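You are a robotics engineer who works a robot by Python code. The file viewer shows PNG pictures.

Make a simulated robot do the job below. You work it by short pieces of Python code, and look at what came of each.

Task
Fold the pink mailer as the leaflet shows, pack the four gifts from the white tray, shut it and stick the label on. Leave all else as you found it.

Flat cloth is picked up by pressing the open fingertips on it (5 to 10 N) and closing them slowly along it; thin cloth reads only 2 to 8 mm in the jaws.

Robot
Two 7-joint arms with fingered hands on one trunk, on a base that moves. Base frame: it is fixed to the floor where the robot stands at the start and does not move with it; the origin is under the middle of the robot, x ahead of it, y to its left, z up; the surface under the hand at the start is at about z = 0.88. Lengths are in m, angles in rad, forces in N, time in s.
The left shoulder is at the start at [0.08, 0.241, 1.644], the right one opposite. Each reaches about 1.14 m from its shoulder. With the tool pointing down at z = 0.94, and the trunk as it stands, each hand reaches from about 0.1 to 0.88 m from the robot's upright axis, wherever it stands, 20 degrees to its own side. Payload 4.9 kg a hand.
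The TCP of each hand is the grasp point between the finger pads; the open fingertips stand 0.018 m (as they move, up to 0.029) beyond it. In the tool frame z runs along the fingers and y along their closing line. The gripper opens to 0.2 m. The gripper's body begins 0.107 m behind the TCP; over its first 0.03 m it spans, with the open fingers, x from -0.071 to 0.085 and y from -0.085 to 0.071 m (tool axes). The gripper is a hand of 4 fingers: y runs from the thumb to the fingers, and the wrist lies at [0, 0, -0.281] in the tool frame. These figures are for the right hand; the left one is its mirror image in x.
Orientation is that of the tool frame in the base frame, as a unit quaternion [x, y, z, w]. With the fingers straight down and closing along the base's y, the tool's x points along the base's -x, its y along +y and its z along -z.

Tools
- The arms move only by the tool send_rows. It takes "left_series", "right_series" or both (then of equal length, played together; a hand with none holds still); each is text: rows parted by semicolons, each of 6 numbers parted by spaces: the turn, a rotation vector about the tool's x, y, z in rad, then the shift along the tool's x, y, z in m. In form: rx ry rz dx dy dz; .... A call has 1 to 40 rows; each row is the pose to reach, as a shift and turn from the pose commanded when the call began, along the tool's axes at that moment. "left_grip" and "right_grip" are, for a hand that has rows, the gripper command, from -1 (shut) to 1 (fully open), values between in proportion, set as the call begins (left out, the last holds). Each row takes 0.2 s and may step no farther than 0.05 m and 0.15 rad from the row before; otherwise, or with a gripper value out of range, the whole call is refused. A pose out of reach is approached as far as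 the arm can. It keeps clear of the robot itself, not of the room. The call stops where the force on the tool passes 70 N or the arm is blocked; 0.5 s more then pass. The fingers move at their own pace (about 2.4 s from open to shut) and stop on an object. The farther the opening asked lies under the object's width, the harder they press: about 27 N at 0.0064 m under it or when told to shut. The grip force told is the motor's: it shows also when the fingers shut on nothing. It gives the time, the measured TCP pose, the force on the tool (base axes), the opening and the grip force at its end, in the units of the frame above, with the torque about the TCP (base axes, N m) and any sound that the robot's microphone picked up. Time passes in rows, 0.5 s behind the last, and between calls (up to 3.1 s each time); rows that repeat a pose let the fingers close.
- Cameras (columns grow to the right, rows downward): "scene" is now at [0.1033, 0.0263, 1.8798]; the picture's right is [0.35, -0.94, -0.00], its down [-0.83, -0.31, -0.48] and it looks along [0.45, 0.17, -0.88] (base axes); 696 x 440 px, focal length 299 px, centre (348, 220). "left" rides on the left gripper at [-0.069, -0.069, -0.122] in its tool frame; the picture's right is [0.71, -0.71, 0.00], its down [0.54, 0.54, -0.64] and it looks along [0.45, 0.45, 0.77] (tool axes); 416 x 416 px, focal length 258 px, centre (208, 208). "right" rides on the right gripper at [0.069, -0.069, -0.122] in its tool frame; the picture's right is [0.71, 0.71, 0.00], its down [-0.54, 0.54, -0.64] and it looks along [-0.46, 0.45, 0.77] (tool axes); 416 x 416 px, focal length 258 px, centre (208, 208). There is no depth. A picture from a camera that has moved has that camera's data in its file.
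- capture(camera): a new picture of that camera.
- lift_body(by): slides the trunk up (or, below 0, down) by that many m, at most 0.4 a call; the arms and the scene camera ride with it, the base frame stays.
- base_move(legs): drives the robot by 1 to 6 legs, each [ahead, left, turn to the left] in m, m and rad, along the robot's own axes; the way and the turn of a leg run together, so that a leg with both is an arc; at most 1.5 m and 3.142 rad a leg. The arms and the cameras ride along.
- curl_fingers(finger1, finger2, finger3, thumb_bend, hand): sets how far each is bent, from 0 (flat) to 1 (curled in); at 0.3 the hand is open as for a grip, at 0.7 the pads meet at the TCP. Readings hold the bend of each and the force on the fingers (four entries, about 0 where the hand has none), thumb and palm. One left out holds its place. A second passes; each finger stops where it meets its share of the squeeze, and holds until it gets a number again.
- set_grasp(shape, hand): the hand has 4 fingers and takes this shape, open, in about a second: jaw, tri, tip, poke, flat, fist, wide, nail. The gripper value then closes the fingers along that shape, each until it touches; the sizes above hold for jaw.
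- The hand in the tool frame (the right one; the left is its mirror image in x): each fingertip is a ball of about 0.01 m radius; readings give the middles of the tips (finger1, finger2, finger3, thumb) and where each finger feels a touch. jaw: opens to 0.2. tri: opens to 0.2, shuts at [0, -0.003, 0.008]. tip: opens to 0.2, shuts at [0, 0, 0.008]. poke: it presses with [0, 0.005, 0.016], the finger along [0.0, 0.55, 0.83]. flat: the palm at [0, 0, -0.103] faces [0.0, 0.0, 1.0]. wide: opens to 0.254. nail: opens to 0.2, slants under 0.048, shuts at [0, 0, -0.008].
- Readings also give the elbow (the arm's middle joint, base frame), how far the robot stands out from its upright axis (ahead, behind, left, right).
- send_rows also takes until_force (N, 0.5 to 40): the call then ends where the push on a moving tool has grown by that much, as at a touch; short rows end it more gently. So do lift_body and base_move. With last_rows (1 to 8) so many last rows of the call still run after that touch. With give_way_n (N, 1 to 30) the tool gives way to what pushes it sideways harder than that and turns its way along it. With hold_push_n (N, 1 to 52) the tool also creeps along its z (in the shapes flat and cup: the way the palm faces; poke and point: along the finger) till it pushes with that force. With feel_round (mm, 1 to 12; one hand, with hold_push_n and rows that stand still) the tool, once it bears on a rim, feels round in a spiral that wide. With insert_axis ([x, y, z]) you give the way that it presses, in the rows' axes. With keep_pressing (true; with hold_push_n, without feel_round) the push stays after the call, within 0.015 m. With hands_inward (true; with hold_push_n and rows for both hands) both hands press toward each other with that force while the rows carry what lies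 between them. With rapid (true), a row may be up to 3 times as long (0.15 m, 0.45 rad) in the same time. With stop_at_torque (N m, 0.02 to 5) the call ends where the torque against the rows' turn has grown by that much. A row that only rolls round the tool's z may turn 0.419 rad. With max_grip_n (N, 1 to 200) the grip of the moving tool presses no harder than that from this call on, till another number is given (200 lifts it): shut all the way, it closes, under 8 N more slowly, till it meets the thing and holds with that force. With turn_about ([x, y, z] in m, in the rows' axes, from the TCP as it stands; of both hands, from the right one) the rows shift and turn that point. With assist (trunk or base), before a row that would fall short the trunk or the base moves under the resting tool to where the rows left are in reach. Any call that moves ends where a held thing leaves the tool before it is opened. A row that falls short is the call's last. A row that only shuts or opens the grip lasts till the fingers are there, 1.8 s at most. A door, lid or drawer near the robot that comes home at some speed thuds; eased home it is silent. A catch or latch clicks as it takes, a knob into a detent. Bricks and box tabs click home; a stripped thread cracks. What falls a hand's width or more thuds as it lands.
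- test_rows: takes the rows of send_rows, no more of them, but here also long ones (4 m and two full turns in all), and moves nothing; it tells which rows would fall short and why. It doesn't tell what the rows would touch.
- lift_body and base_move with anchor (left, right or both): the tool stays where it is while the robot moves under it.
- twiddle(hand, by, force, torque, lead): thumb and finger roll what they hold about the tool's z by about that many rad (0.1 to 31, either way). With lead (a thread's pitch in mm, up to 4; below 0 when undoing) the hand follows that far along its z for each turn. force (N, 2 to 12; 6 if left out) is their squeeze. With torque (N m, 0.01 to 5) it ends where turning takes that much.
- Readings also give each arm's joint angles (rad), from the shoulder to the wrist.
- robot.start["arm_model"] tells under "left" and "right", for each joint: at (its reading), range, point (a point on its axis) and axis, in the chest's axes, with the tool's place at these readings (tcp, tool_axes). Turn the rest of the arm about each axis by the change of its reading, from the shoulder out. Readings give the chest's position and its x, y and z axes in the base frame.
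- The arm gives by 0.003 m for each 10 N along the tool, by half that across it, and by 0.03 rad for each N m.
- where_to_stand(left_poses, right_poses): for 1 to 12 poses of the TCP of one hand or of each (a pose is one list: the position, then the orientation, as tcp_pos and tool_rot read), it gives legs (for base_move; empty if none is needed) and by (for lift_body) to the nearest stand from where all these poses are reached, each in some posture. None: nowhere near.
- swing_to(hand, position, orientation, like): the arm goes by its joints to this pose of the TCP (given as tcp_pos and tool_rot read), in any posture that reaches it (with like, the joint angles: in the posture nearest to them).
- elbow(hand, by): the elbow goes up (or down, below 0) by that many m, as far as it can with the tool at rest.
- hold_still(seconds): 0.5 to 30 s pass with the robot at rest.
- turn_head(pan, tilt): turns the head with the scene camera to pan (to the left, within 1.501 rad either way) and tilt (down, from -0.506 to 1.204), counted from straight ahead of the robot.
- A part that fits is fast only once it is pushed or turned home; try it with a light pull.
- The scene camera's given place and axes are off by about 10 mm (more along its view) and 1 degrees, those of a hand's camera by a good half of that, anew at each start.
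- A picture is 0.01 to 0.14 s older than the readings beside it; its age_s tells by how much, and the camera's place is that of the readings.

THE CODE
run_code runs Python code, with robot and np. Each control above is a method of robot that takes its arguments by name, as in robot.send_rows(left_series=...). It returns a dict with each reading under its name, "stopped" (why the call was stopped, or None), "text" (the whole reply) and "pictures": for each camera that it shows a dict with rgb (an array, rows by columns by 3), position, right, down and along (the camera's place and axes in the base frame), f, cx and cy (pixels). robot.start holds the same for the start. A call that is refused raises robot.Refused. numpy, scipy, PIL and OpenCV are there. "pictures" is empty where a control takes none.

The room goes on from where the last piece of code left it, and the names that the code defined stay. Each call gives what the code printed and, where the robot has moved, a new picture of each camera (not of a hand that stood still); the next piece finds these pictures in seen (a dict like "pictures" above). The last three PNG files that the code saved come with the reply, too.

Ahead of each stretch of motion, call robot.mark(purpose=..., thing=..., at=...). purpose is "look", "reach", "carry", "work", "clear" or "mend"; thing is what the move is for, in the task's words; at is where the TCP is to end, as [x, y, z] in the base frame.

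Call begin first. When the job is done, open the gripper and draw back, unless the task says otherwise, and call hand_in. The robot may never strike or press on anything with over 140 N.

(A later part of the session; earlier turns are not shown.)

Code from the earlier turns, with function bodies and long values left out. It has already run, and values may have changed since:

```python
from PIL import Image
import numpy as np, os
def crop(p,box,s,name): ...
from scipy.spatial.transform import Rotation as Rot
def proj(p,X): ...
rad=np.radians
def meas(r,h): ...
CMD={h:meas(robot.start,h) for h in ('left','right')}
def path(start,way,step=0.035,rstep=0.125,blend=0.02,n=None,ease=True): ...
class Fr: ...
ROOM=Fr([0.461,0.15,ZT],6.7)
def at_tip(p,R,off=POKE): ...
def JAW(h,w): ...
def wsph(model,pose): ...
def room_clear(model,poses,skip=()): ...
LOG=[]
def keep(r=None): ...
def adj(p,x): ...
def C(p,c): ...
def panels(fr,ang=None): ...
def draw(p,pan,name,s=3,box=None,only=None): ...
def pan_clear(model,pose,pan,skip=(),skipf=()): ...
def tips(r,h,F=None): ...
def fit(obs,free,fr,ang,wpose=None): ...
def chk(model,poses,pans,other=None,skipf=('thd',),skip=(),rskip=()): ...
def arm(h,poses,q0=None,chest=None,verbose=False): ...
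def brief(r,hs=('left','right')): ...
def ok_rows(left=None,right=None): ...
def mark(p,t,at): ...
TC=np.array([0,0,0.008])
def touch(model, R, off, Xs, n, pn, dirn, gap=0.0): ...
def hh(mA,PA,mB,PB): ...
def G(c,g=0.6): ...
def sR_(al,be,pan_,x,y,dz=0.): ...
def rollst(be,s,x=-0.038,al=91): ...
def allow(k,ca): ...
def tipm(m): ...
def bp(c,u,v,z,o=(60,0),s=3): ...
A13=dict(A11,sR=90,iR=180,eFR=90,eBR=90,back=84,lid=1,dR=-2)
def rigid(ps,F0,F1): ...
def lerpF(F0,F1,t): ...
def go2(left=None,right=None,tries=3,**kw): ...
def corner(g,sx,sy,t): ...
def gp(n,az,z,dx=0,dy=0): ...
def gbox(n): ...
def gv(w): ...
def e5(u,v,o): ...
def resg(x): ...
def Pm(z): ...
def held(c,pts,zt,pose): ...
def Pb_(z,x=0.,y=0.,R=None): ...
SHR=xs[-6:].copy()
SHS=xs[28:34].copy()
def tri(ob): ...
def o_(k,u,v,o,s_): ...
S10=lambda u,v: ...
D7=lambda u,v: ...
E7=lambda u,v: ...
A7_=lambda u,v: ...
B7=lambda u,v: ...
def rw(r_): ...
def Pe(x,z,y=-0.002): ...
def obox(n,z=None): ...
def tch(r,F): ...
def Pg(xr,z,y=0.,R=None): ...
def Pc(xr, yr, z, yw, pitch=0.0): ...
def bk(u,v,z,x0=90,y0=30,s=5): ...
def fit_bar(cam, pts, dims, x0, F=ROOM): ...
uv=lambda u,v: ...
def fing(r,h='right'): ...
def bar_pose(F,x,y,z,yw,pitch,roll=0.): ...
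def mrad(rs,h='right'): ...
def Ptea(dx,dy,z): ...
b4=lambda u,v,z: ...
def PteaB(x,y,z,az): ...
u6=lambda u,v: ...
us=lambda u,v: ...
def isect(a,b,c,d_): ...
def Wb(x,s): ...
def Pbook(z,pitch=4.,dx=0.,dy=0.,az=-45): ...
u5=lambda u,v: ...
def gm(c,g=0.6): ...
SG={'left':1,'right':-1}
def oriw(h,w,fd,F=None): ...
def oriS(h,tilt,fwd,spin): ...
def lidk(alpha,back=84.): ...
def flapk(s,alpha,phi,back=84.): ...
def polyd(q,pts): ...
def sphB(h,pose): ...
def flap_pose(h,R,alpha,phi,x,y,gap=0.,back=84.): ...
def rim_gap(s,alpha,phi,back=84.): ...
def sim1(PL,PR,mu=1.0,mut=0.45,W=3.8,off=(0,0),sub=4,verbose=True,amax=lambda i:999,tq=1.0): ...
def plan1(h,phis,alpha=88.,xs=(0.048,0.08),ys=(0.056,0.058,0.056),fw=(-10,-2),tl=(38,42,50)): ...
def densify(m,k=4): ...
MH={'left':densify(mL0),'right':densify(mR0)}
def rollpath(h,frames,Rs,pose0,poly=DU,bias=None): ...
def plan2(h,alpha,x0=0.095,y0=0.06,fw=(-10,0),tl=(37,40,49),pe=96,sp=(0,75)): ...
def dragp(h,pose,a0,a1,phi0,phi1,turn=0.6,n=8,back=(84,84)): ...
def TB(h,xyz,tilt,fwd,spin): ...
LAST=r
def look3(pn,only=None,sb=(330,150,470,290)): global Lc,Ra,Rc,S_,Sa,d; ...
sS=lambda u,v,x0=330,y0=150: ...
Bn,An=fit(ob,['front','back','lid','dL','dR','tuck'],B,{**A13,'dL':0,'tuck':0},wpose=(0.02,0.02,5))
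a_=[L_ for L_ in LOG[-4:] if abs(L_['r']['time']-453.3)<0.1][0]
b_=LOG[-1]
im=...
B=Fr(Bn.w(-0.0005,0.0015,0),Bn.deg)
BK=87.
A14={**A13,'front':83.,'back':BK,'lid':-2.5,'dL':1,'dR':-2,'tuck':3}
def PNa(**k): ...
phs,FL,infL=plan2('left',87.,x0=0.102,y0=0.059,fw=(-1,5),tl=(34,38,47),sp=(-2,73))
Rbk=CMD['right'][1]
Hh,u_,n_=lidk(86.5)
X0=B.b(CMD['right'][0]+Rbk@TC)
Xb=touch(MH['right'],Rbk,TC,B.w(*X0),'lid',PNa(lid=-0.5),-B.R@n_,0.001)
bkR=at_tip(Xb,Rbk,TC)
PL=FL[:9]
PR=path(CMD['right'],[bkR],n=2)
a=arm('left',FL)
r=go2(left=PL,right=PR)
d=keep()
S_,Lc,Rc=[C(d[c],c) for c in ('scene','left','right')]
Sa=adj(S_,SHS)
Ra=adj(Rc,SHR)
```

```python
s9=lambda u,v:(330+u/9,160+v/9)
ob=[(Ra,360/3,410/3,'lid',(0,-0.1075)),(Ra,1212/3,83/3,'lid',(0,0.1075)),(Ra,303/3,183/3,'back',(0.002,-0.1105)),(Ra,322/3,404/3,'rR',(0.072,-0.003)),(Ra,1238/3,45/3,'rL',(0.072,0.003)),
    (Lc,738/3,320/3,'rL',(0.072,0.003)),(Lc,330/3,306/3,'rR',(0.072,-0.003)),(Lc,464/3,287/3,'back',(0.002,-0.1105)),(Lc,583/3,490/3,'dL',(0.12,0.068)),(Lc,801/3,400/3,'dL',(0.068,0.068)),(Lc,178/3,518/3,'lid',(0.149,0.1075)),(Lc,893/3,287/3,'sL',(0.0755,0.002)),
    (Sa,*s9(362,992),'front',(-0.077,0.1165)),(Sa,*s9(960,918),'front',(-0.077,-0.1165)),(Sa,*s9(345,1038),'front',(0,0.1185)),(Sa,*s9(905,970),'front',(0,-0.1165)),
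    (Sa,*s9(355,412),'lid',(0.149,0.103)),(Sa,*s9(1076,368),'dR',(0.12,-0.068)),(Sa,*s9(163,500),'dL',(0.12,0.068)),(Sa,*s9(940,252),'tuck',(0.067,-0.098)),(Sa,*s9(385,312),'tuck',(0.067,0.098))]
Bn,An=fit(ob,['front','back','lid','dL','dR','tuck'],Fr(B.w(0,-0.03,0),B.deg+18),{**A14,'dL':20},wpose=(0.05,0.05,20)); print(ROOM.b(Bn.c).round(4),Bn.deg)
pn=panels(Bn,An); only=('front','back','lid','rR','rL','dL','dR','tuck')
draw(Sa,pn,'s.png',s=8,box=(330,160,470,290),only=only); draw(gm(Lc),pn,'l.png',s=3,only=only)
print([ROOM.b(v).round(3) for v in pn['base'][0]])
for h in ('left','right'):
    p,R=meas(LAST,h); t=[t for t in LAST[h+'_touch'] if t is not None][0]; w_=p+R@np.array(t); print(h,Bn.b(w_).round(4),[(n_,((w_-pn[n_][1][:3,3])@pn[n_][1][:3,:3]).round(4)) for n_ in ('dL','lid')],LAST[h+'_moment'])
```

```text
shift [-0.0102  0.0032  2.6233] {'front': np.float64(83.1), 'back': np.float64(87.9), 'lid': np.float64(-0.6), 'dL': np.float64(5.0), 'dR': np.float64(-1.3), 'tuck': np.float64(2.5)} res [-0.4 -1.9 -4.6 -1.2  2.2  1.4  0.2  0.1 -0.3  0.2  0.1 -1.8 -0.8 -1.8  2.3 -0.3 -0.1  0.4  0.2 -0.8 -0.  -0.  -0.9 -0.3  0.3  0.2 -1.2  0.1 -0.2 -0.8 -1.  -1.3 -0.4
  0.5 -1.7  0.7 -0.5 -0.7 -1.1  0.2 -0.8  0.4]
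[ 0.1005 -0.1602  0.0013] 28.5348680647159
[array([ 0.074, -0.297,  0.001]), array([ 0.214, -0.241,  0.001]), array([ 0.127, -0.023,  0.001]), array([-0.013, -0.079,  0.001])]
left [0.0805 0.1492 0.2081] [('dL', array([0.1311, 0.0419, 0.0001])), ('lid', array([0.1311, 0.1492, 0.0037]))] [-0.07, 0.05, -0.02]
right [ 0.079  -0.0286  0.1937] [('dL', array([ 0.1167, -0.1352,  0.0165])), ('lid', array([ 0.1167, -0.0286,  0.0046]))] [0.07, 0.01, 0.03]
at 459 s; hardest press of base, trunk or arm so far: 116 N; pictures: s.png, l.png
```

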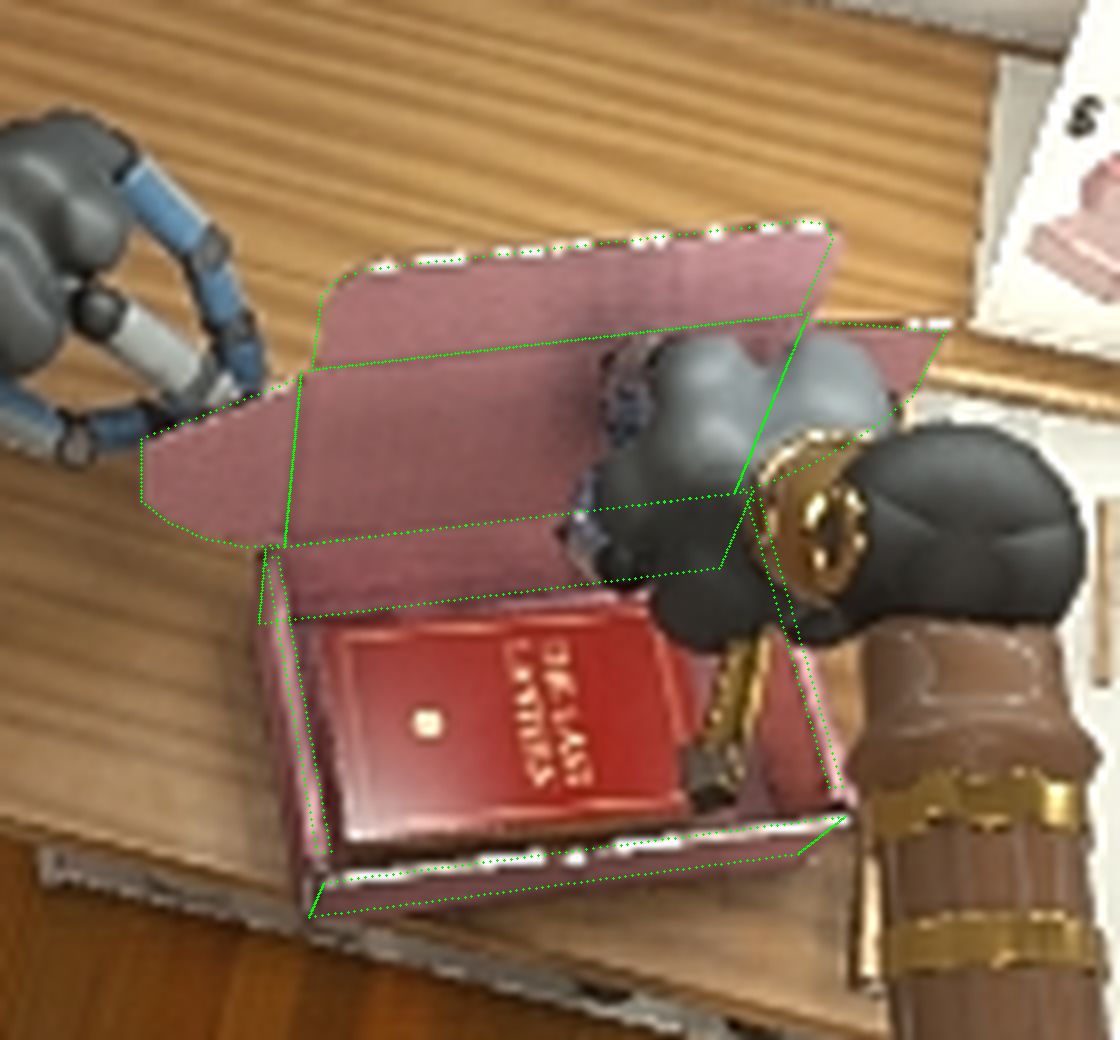

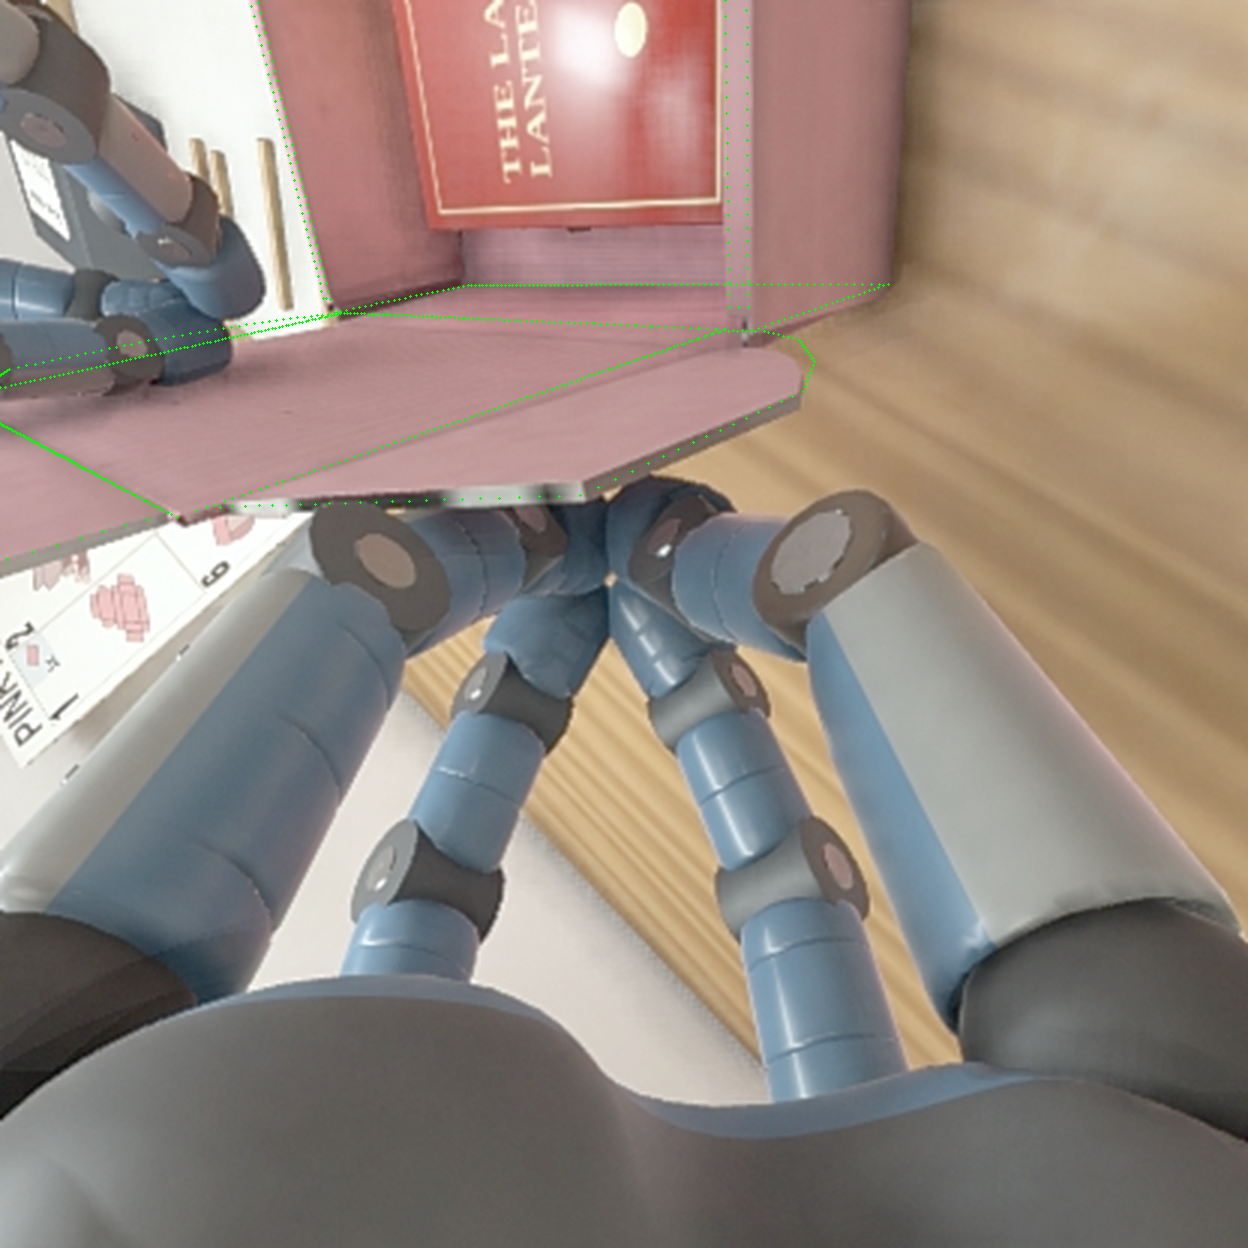

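```python
B=Bn; BK=88.; A14={**A14,**{k:An[k] for k in ('front','lid','dR','tuck')},'back':BK,'lid':-1.5,'dL':2}
for f_,dv in ((lidk,(BK,)),(flapk,(BK,)),(flap_pose,(0.,BK)),(rim_gap,(BK,))): f_.__defaults__=dv
PN=PNa(); WF=0.028; MF={h:densify(JAW(h,WF)) for h in SG}
def fork(h,F,alpha,phi,gam_,tau=45.,x=0.104,y=0.041,out=0.,dm=0.):
    o,M=flapk(SG[h],alpha,phi); u,e,m=M.T; t=rad(tau); w=np.cos(t)*u+np.sin(t)*e; p=np.cos(t)*e-np.sin(t)*u; g=rad(gam_)
    dA=np.cos(g)*p+np.sin(g)*m; dD=np.sin(g)*p-np.cos(g)*m   # outer finger behind, outer finger in front; camera between them
    for f1,th in ((dA,dD),(dD,dA)):
        R=oriw(h,w,f1,F)
        if -(R[:,1]@(F.R@th))>0.9: break
    return at_tip(F.w(*(o+u*x+e*y+w*out+m*dm)),R,TC)
Bt=Fr(ROOM.w(0.115,-0.158,0.0013),8.5)
def pnF(F,**k): return panels(F,{**A14,**k})
for h in SG:
    f0=fork(h,B,86.5,0,45); fp=fork(h,B,86.5,0,45,out=0.055)
    s=wsph(MF[h],f0); o,M=flapk(SG[h],86.5,0); tp=np.array([s[i,:3] for i in range(len(s)) if MF[h][1][i][-1]=='d' and MF[h][1][i+1]!=MF[h][1][i]]); print(h,'tips in flap',(((tp-B.c)@B.R-o)@M).round(3).tolist())
    print('  ins',pan_clear(MF[h],f0,PN),pan_clear(MF[h],fp,PN))
    a=arm(h,path(CMD[h],[fp,f0])); print('  ',a)
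    seq=[fork(h,lerpF(B,Bt,t),86.5,0,45) for t in np.linspace(0,1,5)]; a=arm(h,seq,q0=a['q']); print('  turn',a)
    seq=[fork(h,Bt,86.5,0,g) for g in (35,24)]+[fork(h,Bt,86.5,ph,24) for ph in np.linspace(0,92,11)]; a=arm(h,seq,q0=a['q']); print('  fold',a,chk(MF[h],seq[2:],[pnF(Bt,dL=p_,dR=p_) for p_ in np.linspace(0,92,11)],skipf=(),skip=('dL','dR')))
    als=np.linspace(86.5,124,7); seq=[fork(h,Bt,al_,92,24) for al_ in als]; a=arm(h,seq,q0=a['q']); print('  drag',a,chk(MF[h],seq,[pnF(Bt,dL=92,dR=92,lid=a_-BK) for a_ in als],skipf=(),skip=('dL','dR')))
print('hh',hh(MF['left'],[fork('left',Bt,124,92,24),fork('left',Bt,87,92,24)],MF['right'],[fork('right',Bt,124,92,24),fork('right',Bt,87,92,24)]))
for tau,y in ((45,0.041),(52,0.045),(58,0.047)):
    print(tau,[ (tk,pan_clear(MF['left'],fork('left',Bt,122,92,24,tau,0.1,y),{'tuck':pnF(Bt,lid=34,tuck=tk)['tuck']})[::2]) for tk in (20,30,40,50,60)],pan_clear(MF['left'],fork('left',Bt,122,92,24,tau,0.1,y),pnF(Bt,lid=34,dL=92,dR=92),skip=('dL','tuck')))
```

```text
left tips in flap [[0.092, 0.053, -0.017], [0.116, 0.029, -0.017], [0.116, 0.029, 0.017], [0.092, 0.053, 0.017]]
  ins (0.0033, 'dL', 'f1d') (0.0183, 'dL', 'f1d')
   {'margin': (0.35, 6, 1), 'err': np.float64(0.0), 'wall': np.float64(0.008), 'furn': np.float64(0.084), 'q': array([-0.22, -0.06,  0.47,  1.7 ,  0.8 , -1.49, -2.08])}
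  turn {'margin': (0.27, 6, 4), 'err': np.float64(0.0), 'wall': np.float64(0.04), 'furn': np.float64(0.068), 'q': array([-0.11,  0.29,  0.45,  1.3 ,  0.65, -1.74, -2.44])}
  fold {'margin': (0.26, 6, 1), 'err': np.float64(0.0001), 'wall': np.float64(0.049), 'furn': np.float64(0.068), 'q': array([-0.31, -0.16, -0.1 ,  1.83, -0.44, -1.09,  0.25])} {'pan': (0.0133, 'lid', 'f2d', 10), 'room': {}}
  drag {'margin': (0.73, 4, 0), 'err': np.float64(0.0001), 'wall': np.float64(0.066), 'furn': np.float64(0.187), 'q': array([-0.48, -0.29, -0.15,  1.43, -1.76, -0.81,  1.58])} {'pan': (0.0068, 'sL', 'thm', 6), 'room': {}}
right tips in flap [[0.092, 0.053, -0.017], [0.116, 0.029, -0.017], [0.116, 0.029, 0.017], [0.092, 0.053, 0.017]]
  ins (0.0039, 'dR', 'thd') (0.0186, 'dR', 'thd')
   {'margin': (0.03, 7, 15), 'err': np.float64(0.0161), 'wall': np.float64(0.245), 'furn': np.float64(-0.042), 'q': array([ 0.01,  0.88,  0.12,  0.3 ,  0.52, -1.63, -2.97])}
  turn {'margin': (0.03, 7, 0), 'err': np.float64(0.0161), 'wall': np.float64(0.223), 'furn': np.float64(-0.013), 'q': array([ 0.01,  0.54,  0.24,  0.9 ,  0.6 , -1.75, -2.66])}
  fold {'margin': (0.25, 6, 2), 'err': np.float64(0.0001), 'wall': np.float64(0.223), 'furn': np.float64(0.057), 'q': array([-0.36, -0.12,  0.04,  1.8 , -0.17, -0.98, -0.16])} {'pan': (0.0133, 'lid', 'f2d', 10), 'room': {}}
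  drag {'margin': (0.73, 2, 6), 'err': np.float64(0.0002), 'wall': np.float64(0.37), 'furn': np.float64(0.181), 'q': array([ 0.58, -0.42, -0.5 ,  1.46, -0.66,  0.31, -0.01])} {'pan': (0.0068, 'sR', 'thm', 6), 'room': {}}
hh (0.067, 'body', 'body', 0)
45 [(20, (0.0147, 'f2m')), (30, (0.0075, 'f2p')), (40, (-0.0011, 'f2p')), (50, (-0.0107, 'f2p')), (60, (-0.013, 'f2m'))] (0.008, 'sL', 'thp')
52 [(20, (0.0228, 'f2m')), (30, (0.0198, 'f2p')), (40, (0.0099, 'f2p')), (50, (-0.0007, 'f2p')), (60, (-0.0117, 'f2p'))] (-0.0006, 'sL', 'thp')
58 [(20, (0.0287, 'f2m')), (30, (0.0265, 'f2m')), (40, (0.0188, 'f2p')), (50, (0.0072, 'f2p')), (60, (-0.0051, 'f2p'))] (-0.0045, 'sL', 'thp')
at 459 s; hardest press of base, trunk or arm so far: 116 N; pictures: none, as the robot has not moved
```

```python
def turnF(F,deg,c=(0.0,-0.11)):
    cw=F.w(c[0],c[1],0); Rm=Rot.from_rotvec([0,0,rad(deg)]).as_matrix(); return Fr(cw+Rm@(F.c-cw),F.deg+deg)
Bt=turnF(B,-20); print(ROOM.b(Bt.c).round(3),Bt.deg)
pL=CMD['left']; pR=CMD['right']; print(B.b(pL[0]+pL[1]@TC).round(3),B.b(pR[0]+pR[1]@TC).round(3))
fpL=fork('left',B,86.5,1,45,tau=34,out=0.05)
def mixR(R0,R1,t): return R0@Rot.from_rotvec(t*Rot.from_matrix(R0.T@R1).as_rotvec()).as_matrix()
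tL=B.b(pL[0]+pL[1]@TC); eL=B.b(fpL[0]+fpL[1]@TC); print(eL.round(3),np.degrees(Rot.from_matrix(pL[1].T@fpL[1]).magnitude()))
wl=[at_tip(B.w(*(tL+[0.016,0.008,0.012])),mixR(pL[1],fpL[1],0.15),TC),at_tip(B.w(0.12,0.165,0.225),mixR(pL[1],fpL[1],0.7),TC),fpL]
fpR=fork('right',Bt,86.5,-1,45,tau=36,out=0.06); tR=B.b(pR[0]+pR[1]@TC); print(B.b(fpR[0]+fpR[1]@TC).round(3),np.degrees(Rot.from_matrix(pR[1].T@fpR[1]).magnitude()))
wr=[at_tip(B.w(*(tR+[-0.025,-0.04,0.008])),mixR(pR[1],fpR[1],0.15),TC),at_tip(B.w(0.01,-0.15,0.205),mixR(pR[1],fpR[1],0.6),TC),(fpR[0]-Bt.R@np.array([0.03,0,0]),fpR[1])]
AL=path(pL,wl,step=0.025,blend=0.012); AR=path(pR,wr,step=0.03,blend=0.02); n=max(len(AL),len(AR)); AL=path(pL,wl,step=0.025,blend=0.012,n=n); print(n)
aL=arm('left',AL); aR=arm('right',AR); print(aL,'\n',aR)
PNn=PNa(dL=3,lid=-1)
print('L',[pan_clear(MF['left'] if k>0 else MH['left'],p,PNn)[0] for k,p in enumerate(AL)],room_clear(MF['left'],AL))
print('R',[pan_clear(MF['right'] if k>0 else MH['right'],p,PNn)[0] for k,p in enumerate(AR)],room_clear(MF['right'],AR),[pan_clear(MF['right'],AR[-1],pnF(turnF(B,a_)))[0] for a_ in (-5,-10,-15,-20,-24)])
seq=[fork('left',turnF(B,a_),86.5,1,45,tau=34+abs(a_)*0.5) for a_ in np.linspace(0,-20,6)]; a=arm('left',seq,q0=aL['q']); print('turn',a)
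seq=[fork('left',Bt,86.5,ph,24,tau=44+ph*0.06) for ph in np.linspace(0,92,11)]; print('foldL',arm('left',seq,q0=a['q']))
seq=[fpR,fork('right',Bt,86.5,0,45,tau=36)]+[fork('right',Bt,86.5,ph,24,tau=36) for ph in np.linspace(0,92,11)]; print('foldR',arm('right',seq,q0=aR['q']),pan_clear(MF['right'],seq[-1],pnF(Bt,dR=92),skip=('dR',)))
```

```text
[ 0.138 -0.152  0.001] 8.534868064715901
[0.115 0.141 0.156] [ 0.06  -0.042  0.162]
[0.086 0.176 0.222] 82.32498173941417
[ 0.058 -0.21   0.229] 86.44759234856572
14
{'margin': (0.25, 6, 8), 'err': np.float64(0.0), 'wall': np.float64(0.028), 'furn': np.float64(0.025), 'q': array([-0.18, -0.04,  0.41,  1.86,  0.6 , -1.68, -1.94])} 
 {'margin': (0.12, 6, 13), 'err': np.float64(0.0), 'wall': np.float64(0.227), 'furn': np.float64(-0.01), 'q': array([-0.04,  0.52,  0.27,  1.13,  0.46, -1.89, -2.59])}
L [0.0013, -0.0018, -0.0001, -0.0012, 0.0009, 0.0032, 0.0058, 0.0089, 0.0132, 0.0145, 0.0112, 0.01, 0.012, 0.014] {'wall': (0.033, 'wrist', 2), 'shelf': (0.027, 'wrist', 8)}
R [0.0055, 0.0153, 0.0248, 0.0259, 0.0272, 0.0302, 0.035, 0.0402, 0.0407, 0.0394, 0.0392, 0.0405, 0.0431, 0.0448] {'shelf': (-0.006, 'wrist', 13)} [0.0401, 0.0352, 0.0285, 0.0209, 0.0157]
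turn {'margin': (0.29, 6, 5), 'err': np.float64(0.0), 'wall': np.float64(0.047), 'furn': np.float64(0.054), 'q': array([-0.06,  0.33,  0.41,  1.25,  0.63, -1.72, -2.44])}
foldL {'margin': (0.27, 6, 0), 'err': np.float64(0.0001), 'wall': np.float64(0.046), 'furn': np.float64(0.06), 'q': array([-0.29, -0.15, -0.1 ,  1.79, -0.5 , -0.98,  0.28])}
foldR {'margin': (0.17, 6, 0), 'err': np.float64(0.0), 'wall': np.float64(0.228), 'furn': np.float64(-0.013), 'q': array([-0.56,  0.01,  0.26,  1.73, -0.11, -1.19, -0.22])} (0.0074, 'lid', 'f2m')
at 459 s; hardest press of base, trunk or arm so far: 116 N; pictures: none, as the robot has not moved
```

```python
wl=[at_tip(B.w(*(tL+[0.024,0.008,0.010])),mixR(pL[1],fpL[1],0.10),TC),at_tip(B.w(0.128,0.165,0.222),mixR(pL[1],fpL[1],0.7),TC),fpL]
fpR=fork('right',Bt,86.5,-1,45,tau=52,out=0.055); print(B.b(fpR[0]+fpR[1]@TC).round(3))
wr=[at_tip(B.w(*(tR+[-0.025,-0.04,0.008])),mixR(pR[1],fpR[1],0.15),TC),at_tip(B.w(0.01,-0.15,0.195),mixR(pR[1],fpR[1],0.6),TC),(fpR[0]-Bt.R@np.array([0.015,0,0]),fpR[1])]
AL=path(pL,wl,step=0.025,blend=0.012); AR=path(pR,wr,step=0.03,blend=0.02); n=max(len(AL),len(AR)); AL=path(pL,wl,step=0.025,blend=0.012,n=n); print(n)
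aL=arm('left',AL); aR=arm('right',AR); print(aL,'\n',aR)
print('L',[pan_clear(MF['left'] if k>0 else MH['left'],p,PNn)[0] for k,p in enumerate(AL)],room_clear(MF['left'],AL))
print('R',[pan_clear(MF['right'] if k>0 else MH['right'],p,PNn)[0] for k,p in enumerate(AR)],room_clear(MF['right'],AR),[pan_clear(MF['right'],AR[-1],pnF(turnF(B,a_)))[0] for a_ in (-5,-10,-15,-20,-24)])
seq=[fpR,fork('right',Bt,86.5,0,45,tau=52)]+[fork('right',Bt,86.5,ph,24,tau=52-ph*0.13) for ph in np.linspace(0,92,11)]; print('foldR',arm('right',seq,q0=aR['q']),pan_clear(MF['right'],seq[-1],pnF(Bt,dR=92),skip=('dR',)),room_clear(MF['right'],seq))
print(ok_rows(left=AL,right=AR))
```

```text
[ 0.055 -0.217  0.214]
13
{'margin': (0.25, 6, 8), 'err': np.float64(0.0), 'wall': np.float64(0.022), 'furn': np.float64(0.021), 'q': array([-0.16, -0.04,  0.39,  1.86,  0.6 , -1.68, -1.94])} 
 {'margin': (0.18, 6, 11), 'err': np.float64(0.0), 'wall': np.float64(0.161), 'furn': np.float64(0.037), 'q': array([ 0.09,  0.66,  0.31,  0.72,  0.6 , -1.82, -2.77])}
L [0.0071, 0.0096, 0.0068, 0.0061, 0.0079, 0.0104, 0.013, 0.0162, 0.0183, 0.0121, 0.0089, 0.0111, 0.014] {'wall': (0.027, 'wrist', 1), 'shelf': (0.024, 'wrist', 8)}
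R [0.0064, 0.0179, 0.0257, 0.0282, 0.0301, 0.0333, 0.038, 0.0401, 0.0357, 0.0324, 0.0322, 0.0359, 0.039] {} [0.0323, 0.0259, 0.0213, 0.015, 0.0102]
foldR {'margin': (0.21, 7, 0), 'err': np.float64(0.0001), 'wall': np.float64(0.162), 'furn': np.float64(0.028), 'q': array([-0.51, -0.02,  0.19,  1.74, -0.13, -1.1 , -0.19])} (0.0102, 'lid', 'f2m') {}
True
at 459 s; hardest press of base, trunk or arm so far: 116 N; pictures: scene
```

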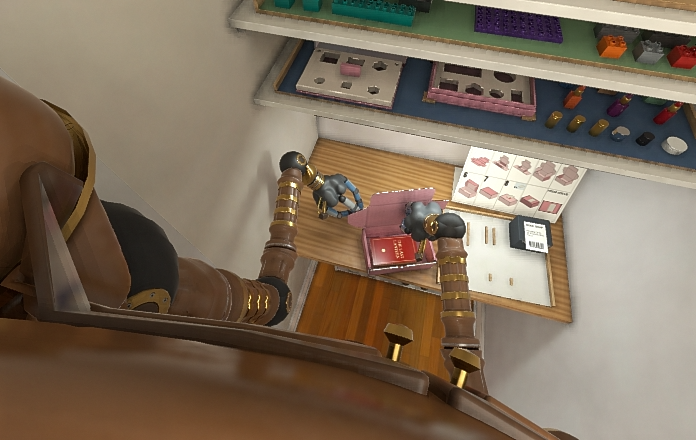

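```python
mark('mend','mailer lid flaps',fpL[0])
r=go2(left=AL,right=AR,left_grip=gv(WF),right_grip=gv(WF),max_grip_n=200); brief(r); print(r['left_shape'],r['left_fingertips'],r['right_shape'],r['right_fingertips'])
for h in SG: m=meas(r,h); print(h,(m[0]-CMD[h][0]).round(4),Rot.from_matrix(m[1]@CMD[h][1].T).as_rotvec().round(3))
look3(PNa(dL=1,lid=-1.5),sb=(330,150,490,290))
```

```text
t 462.9 stopped None
  left [0.5677, 0.2001, 1.1105] F [-0.1, 0.2, -0.1] ff [0.0, 0.0, 0.1, 0.0, 0.1, 0.0] w 0.0002 q [-0.15, -0.049, 0.375, 1.885, 0.599, -1.679, -1.923] elb [0.0983, 0.2531, 1.2769]
  right [0.7157, -0.1708, 1.0992] F [0.0, -0.3, -0.1] ff [0.0, 0.0, 0.1, 0.0, 0.0, 0.0] w 0.0286 q [0.052, 0.632, 0.37, 0.792, 0.574, -1.855, -2.758] elb [0.3754, -0.2715, 1.3877]
poke [[-0.0338, 0.0004, -0.039], [-0.0003, 0.0343, -0.0386], [0.0346, 0.0003, -0.039], [-0.0002, 0.0001, 0.0087]] jaw [[0.024, -0.0001, 0.008], [0.0007, 0.0237, 0.008], [-0.0228, 0.0003, 0.0081], [-0.0004, -0.0234, 0.0081]]
left [-0.0011 -0.0026  0.0004] [0.003 0.005 0.009]
right [-0.0021 -0.0005 -0.0015] [-0.001  0.002 -0.006]
at 463 s; hardest press of base, trunk or arm so far: 116 N; pictures: scene, right, left, s.png, r.png, l.png
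```

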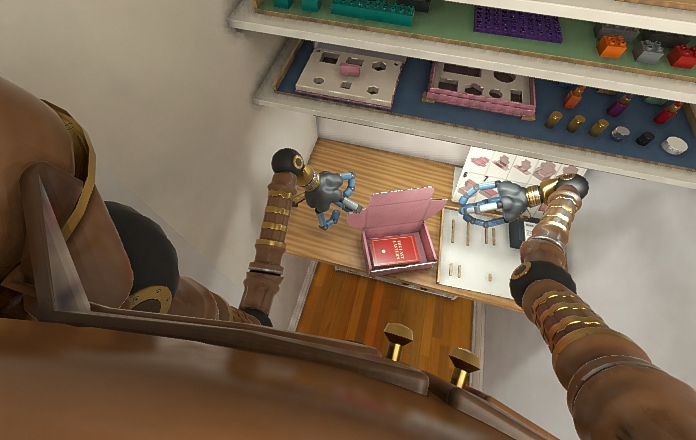

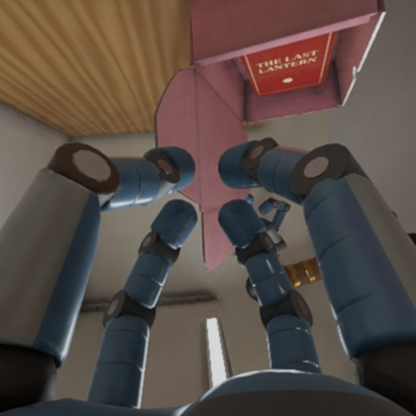

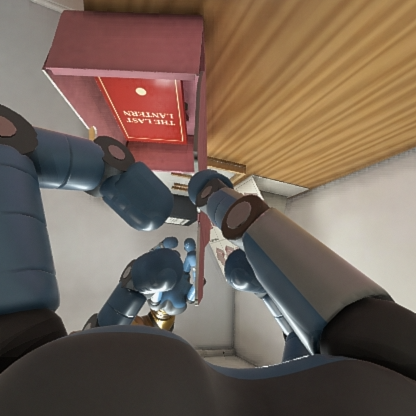

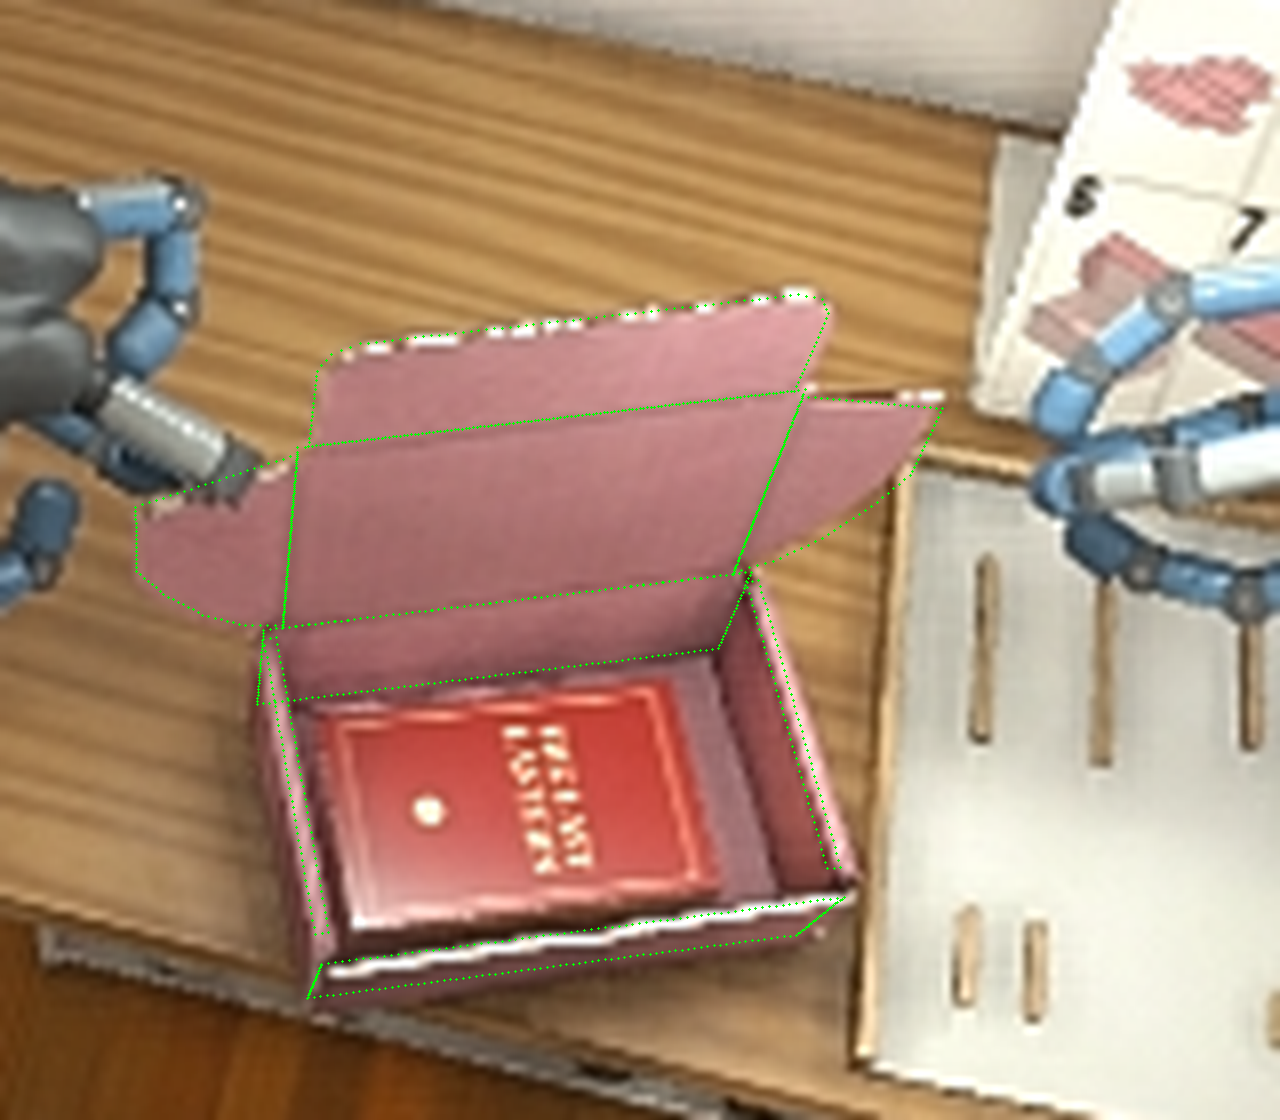

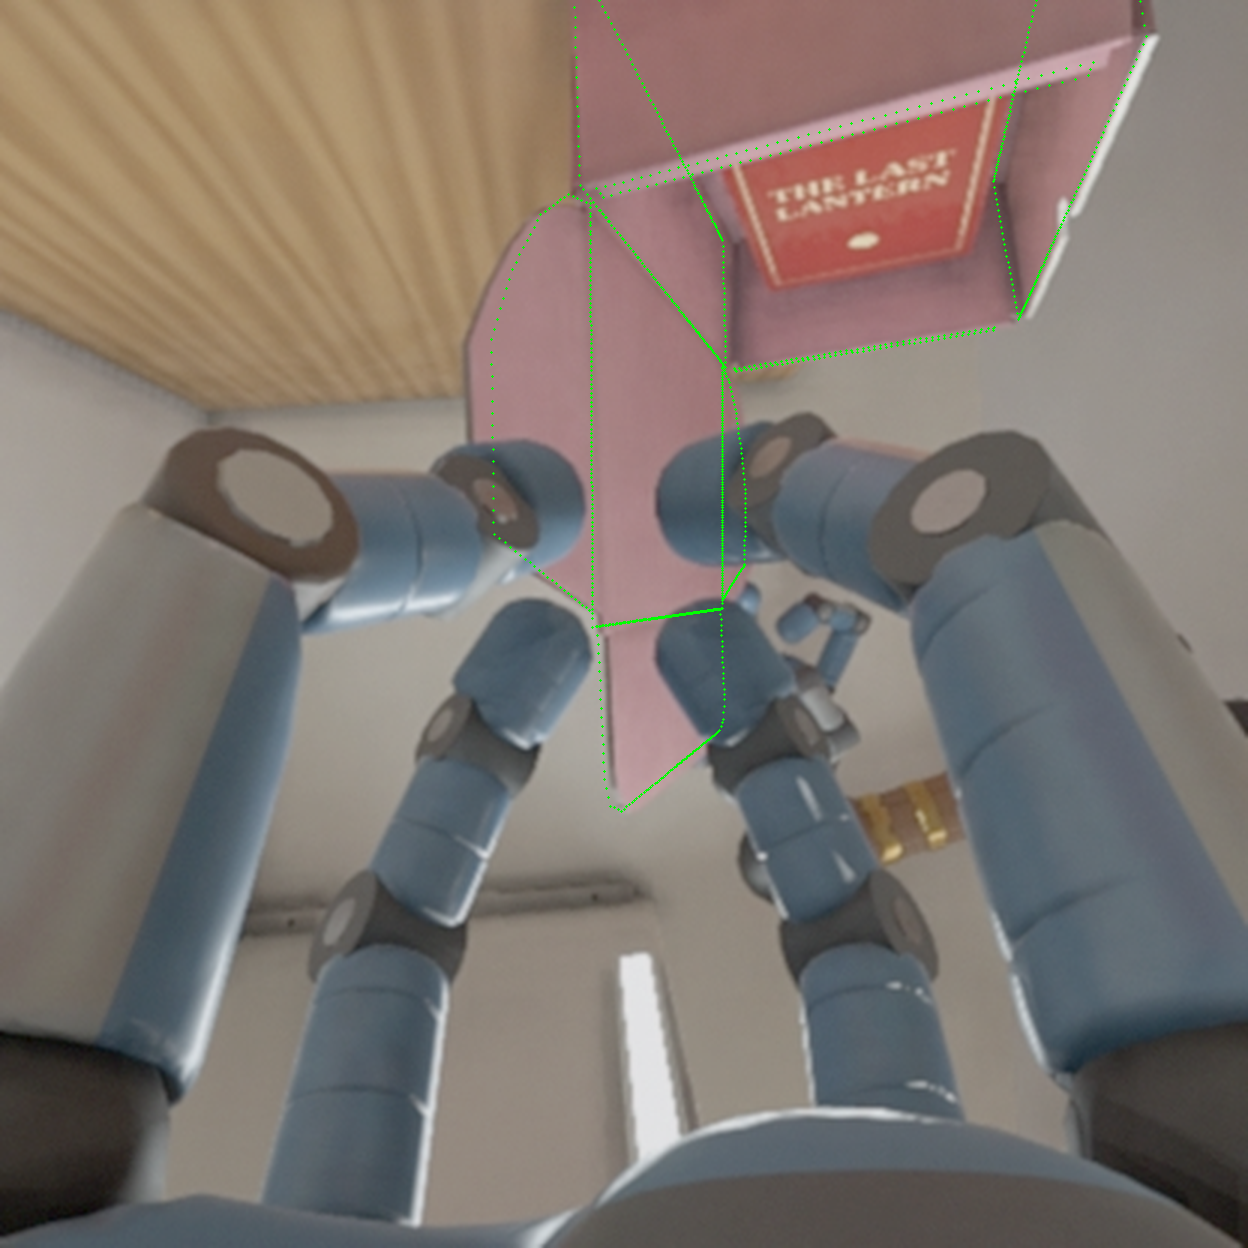

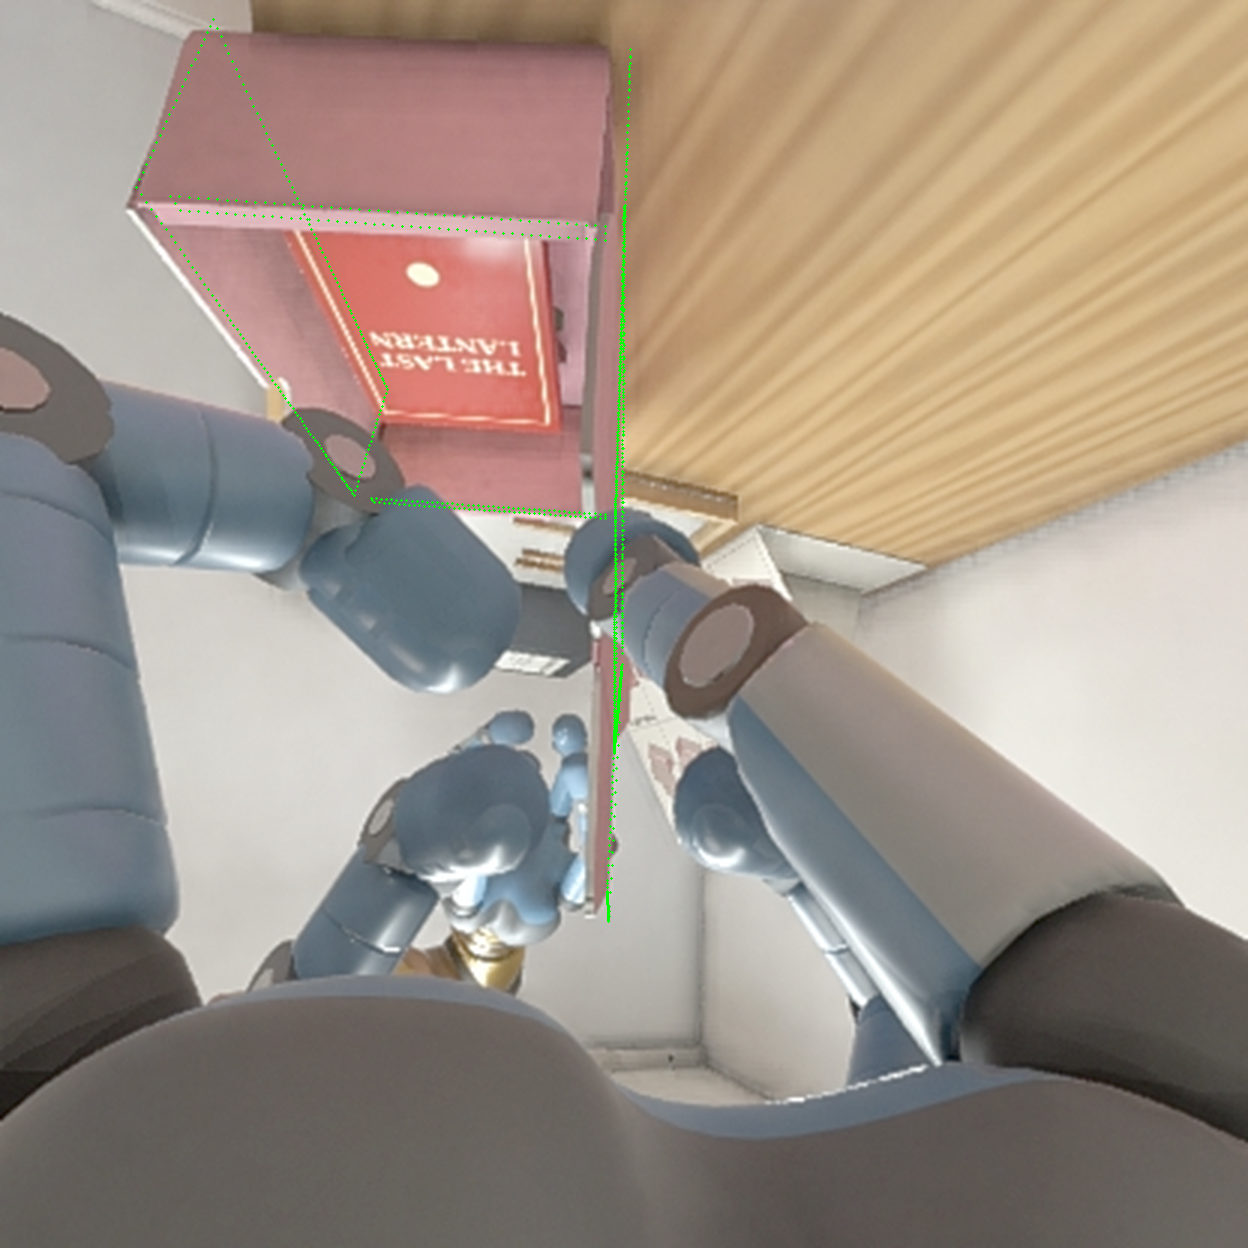

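```python
r=robot.curl_fingers(finger1=0.644,finger2=0.644,finger3=0.644,thumb_bend=0.644,hand='left'); LAST=r; brief(r,('left',)); print(r['left_bend'],r['left_fingertips'])
d=keep(); S_,Lc,Rc=[C(d[c],c) for c in ('scene','left','right')]; Sa=adj(S_,SHS); Ra=adj(Rc,SHR)
Image.fromarray(gm(Lc)['rgb']).resize((1248,1248),Image.LANCZOS).save('l.png')
```

```text
t 464.1 stopped None
  left [0.5677, 0.2001, 1.1105] F [0.0, 0.6, -0.4] ff [0.0, 0.1, 0.0, 0.0, 0.0, 0.0] w 0.0505 q [-0.15, -0.049, 0.375, 1.885, 0.599, -1.679, -1.923] elb [0.0983, 0.2531, 1.2769]
[0.8, 0.8, 0.8, 0.32] [[-0.0164, -0.0001, -0.0321], [0.0003, 0.0154, -0.0324], [0.0155, -0.0003, -0.0317], [-0.0001, -0.0399, 0.017]]
at 464 s; hardest press of base, trunk or arm so far: 116 N; pictures: scene, left, l.png
```

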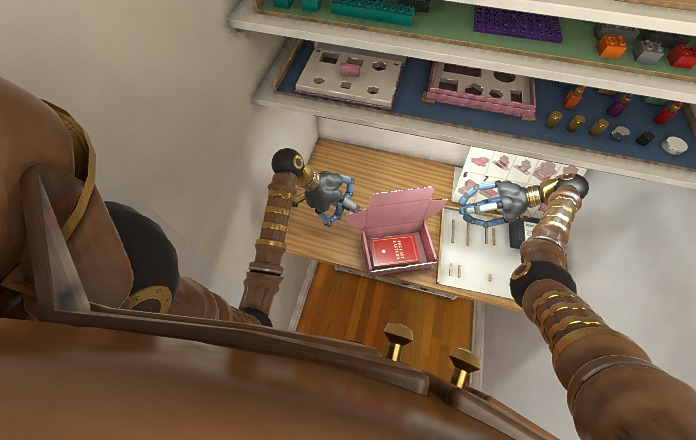

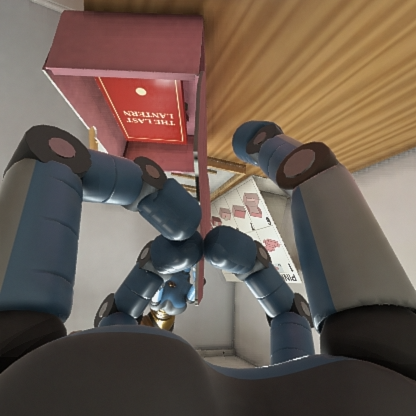

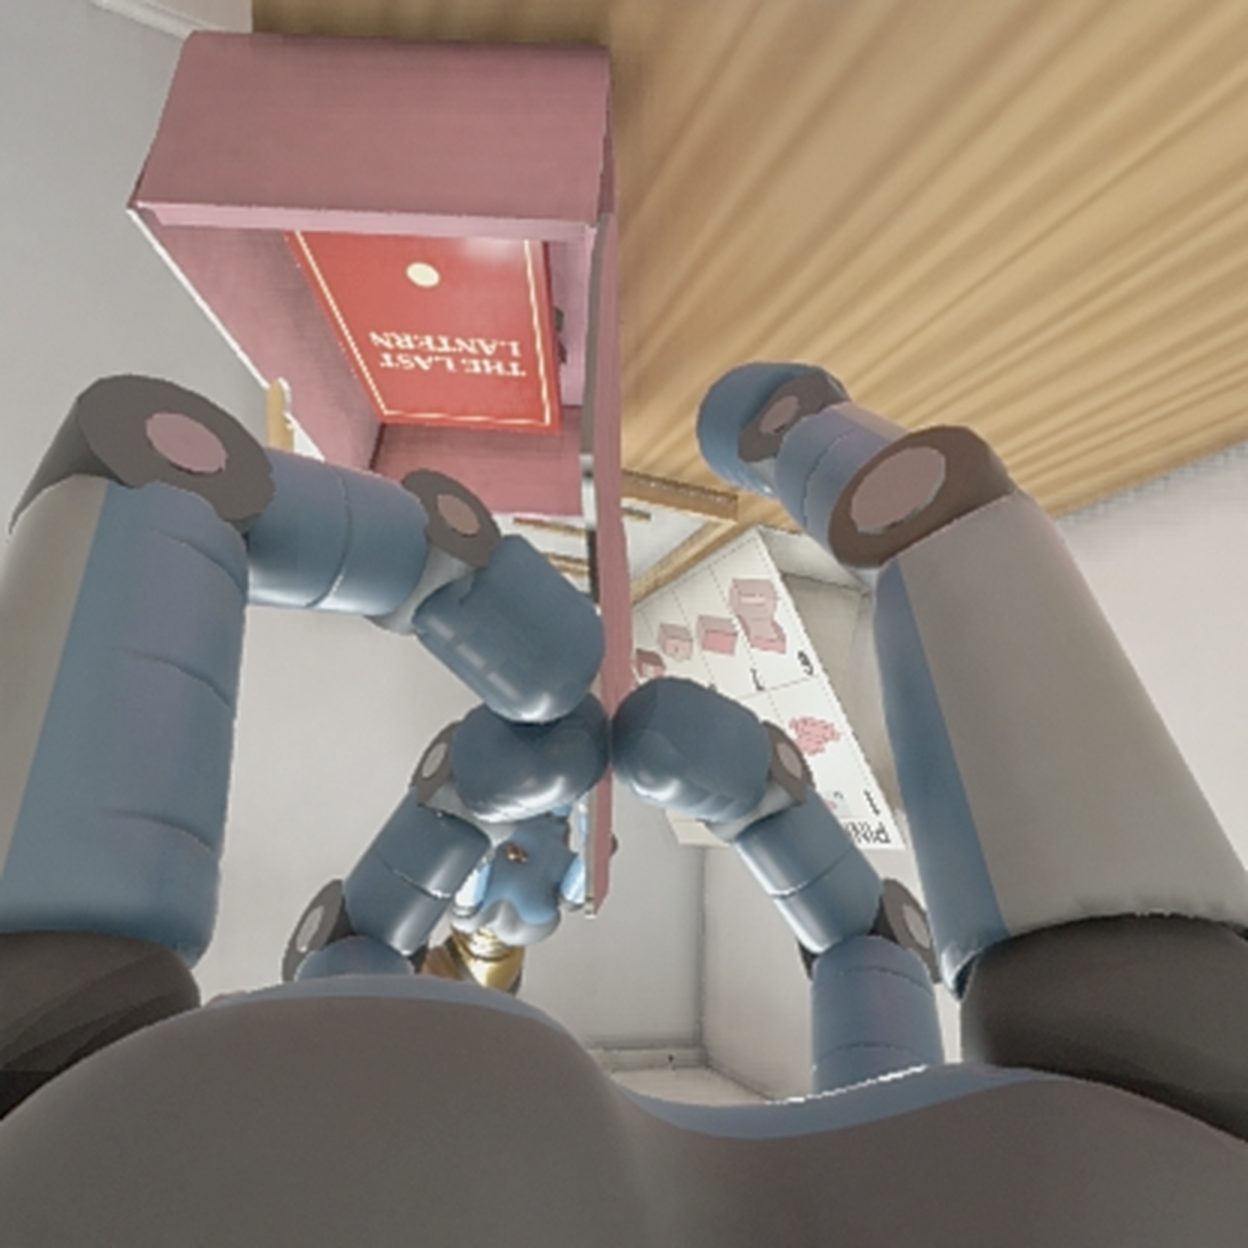

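```python
m=meas(LAST,'left'); print(pan_clear(JAW('left',0.2),m,PN),room_clear(JAW('left',0.2),[m]))
r=robot.set_grasp(shape='jaw',hand='left'); LAST=r; print(r['left_shape'],r['left_fingertips'])
r=go2(left=[CMD['left']],left_grip=gv(WF)); brief(r,('left',)); print(r['left_shape'],r['left_fingertips'])
```

```text
(0.0647, 'tuck', 'f2m') {}
jaw [[-0.1069, 0.0008, 0.0086], [-0.0001, 0.1062, 0.0086], [0.1076, 0.0002, 0.0091], [-0.0003, -0.1096, 0.0076]]
t 468.8 stopped None
  left [0.5676, 0.2001, 1.1105] F [-0.4, 1.1, -0.7] ff [0.0, 0.1, 0.0, 0.1, 0.1, 0.1] w 0.0281 q [-0.15, -0.049, 0.375, 1.885, 0.599, -1.679, -1.922] elb [0.0983, 0.2531, 1.2769]
jaw [[-0.0234, -0.001, 0.0077], [0.0, 0.0221, 0.0082], [0.0229, -0.0007, 0.0069], [0.0004, -0.0233, 0.0081]]
at 469 s; hardest press of base, trunk or arm so far: 116 N; pictures: scene, left
```

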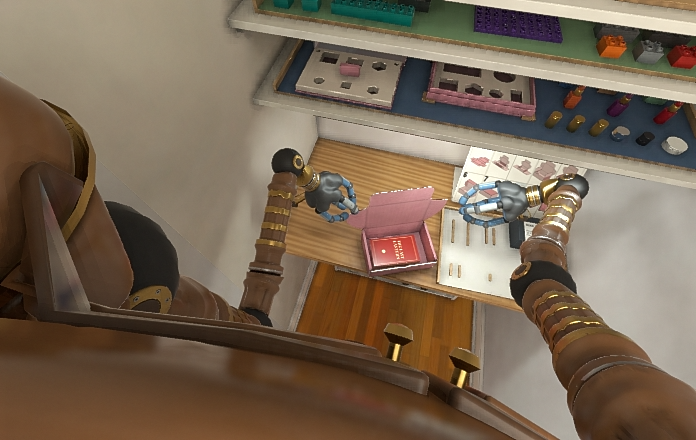

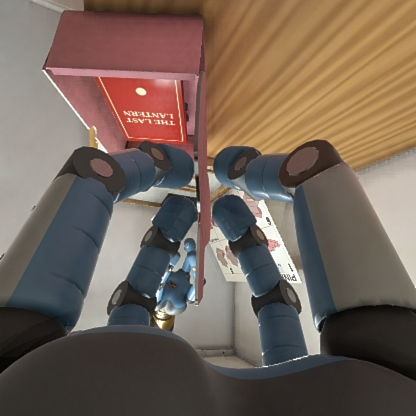

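```python
d=keep(); S_,Lc,Rc=[C(d[c],c) for c in ('scene','left','right')]; Sa=adj(S_,SHS); Ra=adj(Rc,SHR)
print('L tips px',proj(Lc,tips(LAST,'left')).round(1),'R',proj(Ra,tips(LAST,'right')).round(1))
Image.fromarray(gm(Lc)['rgb']).crop((140,60,280,320)).resize((840,1560),Image.LANCZOS).save('l.png')
```

```text
L tips px [[176.5 167.7]
 [180.9 210.1]
 [229.6 211.4]
 [232.3 168.8]] R [[235.7 170.3]
 [232.9 213.5]
 [183.1 213.4]
 [178.  171.4]]
at 469 s; hardest press of base, trunk or arm so far: 116 N; pictures: l.png
```

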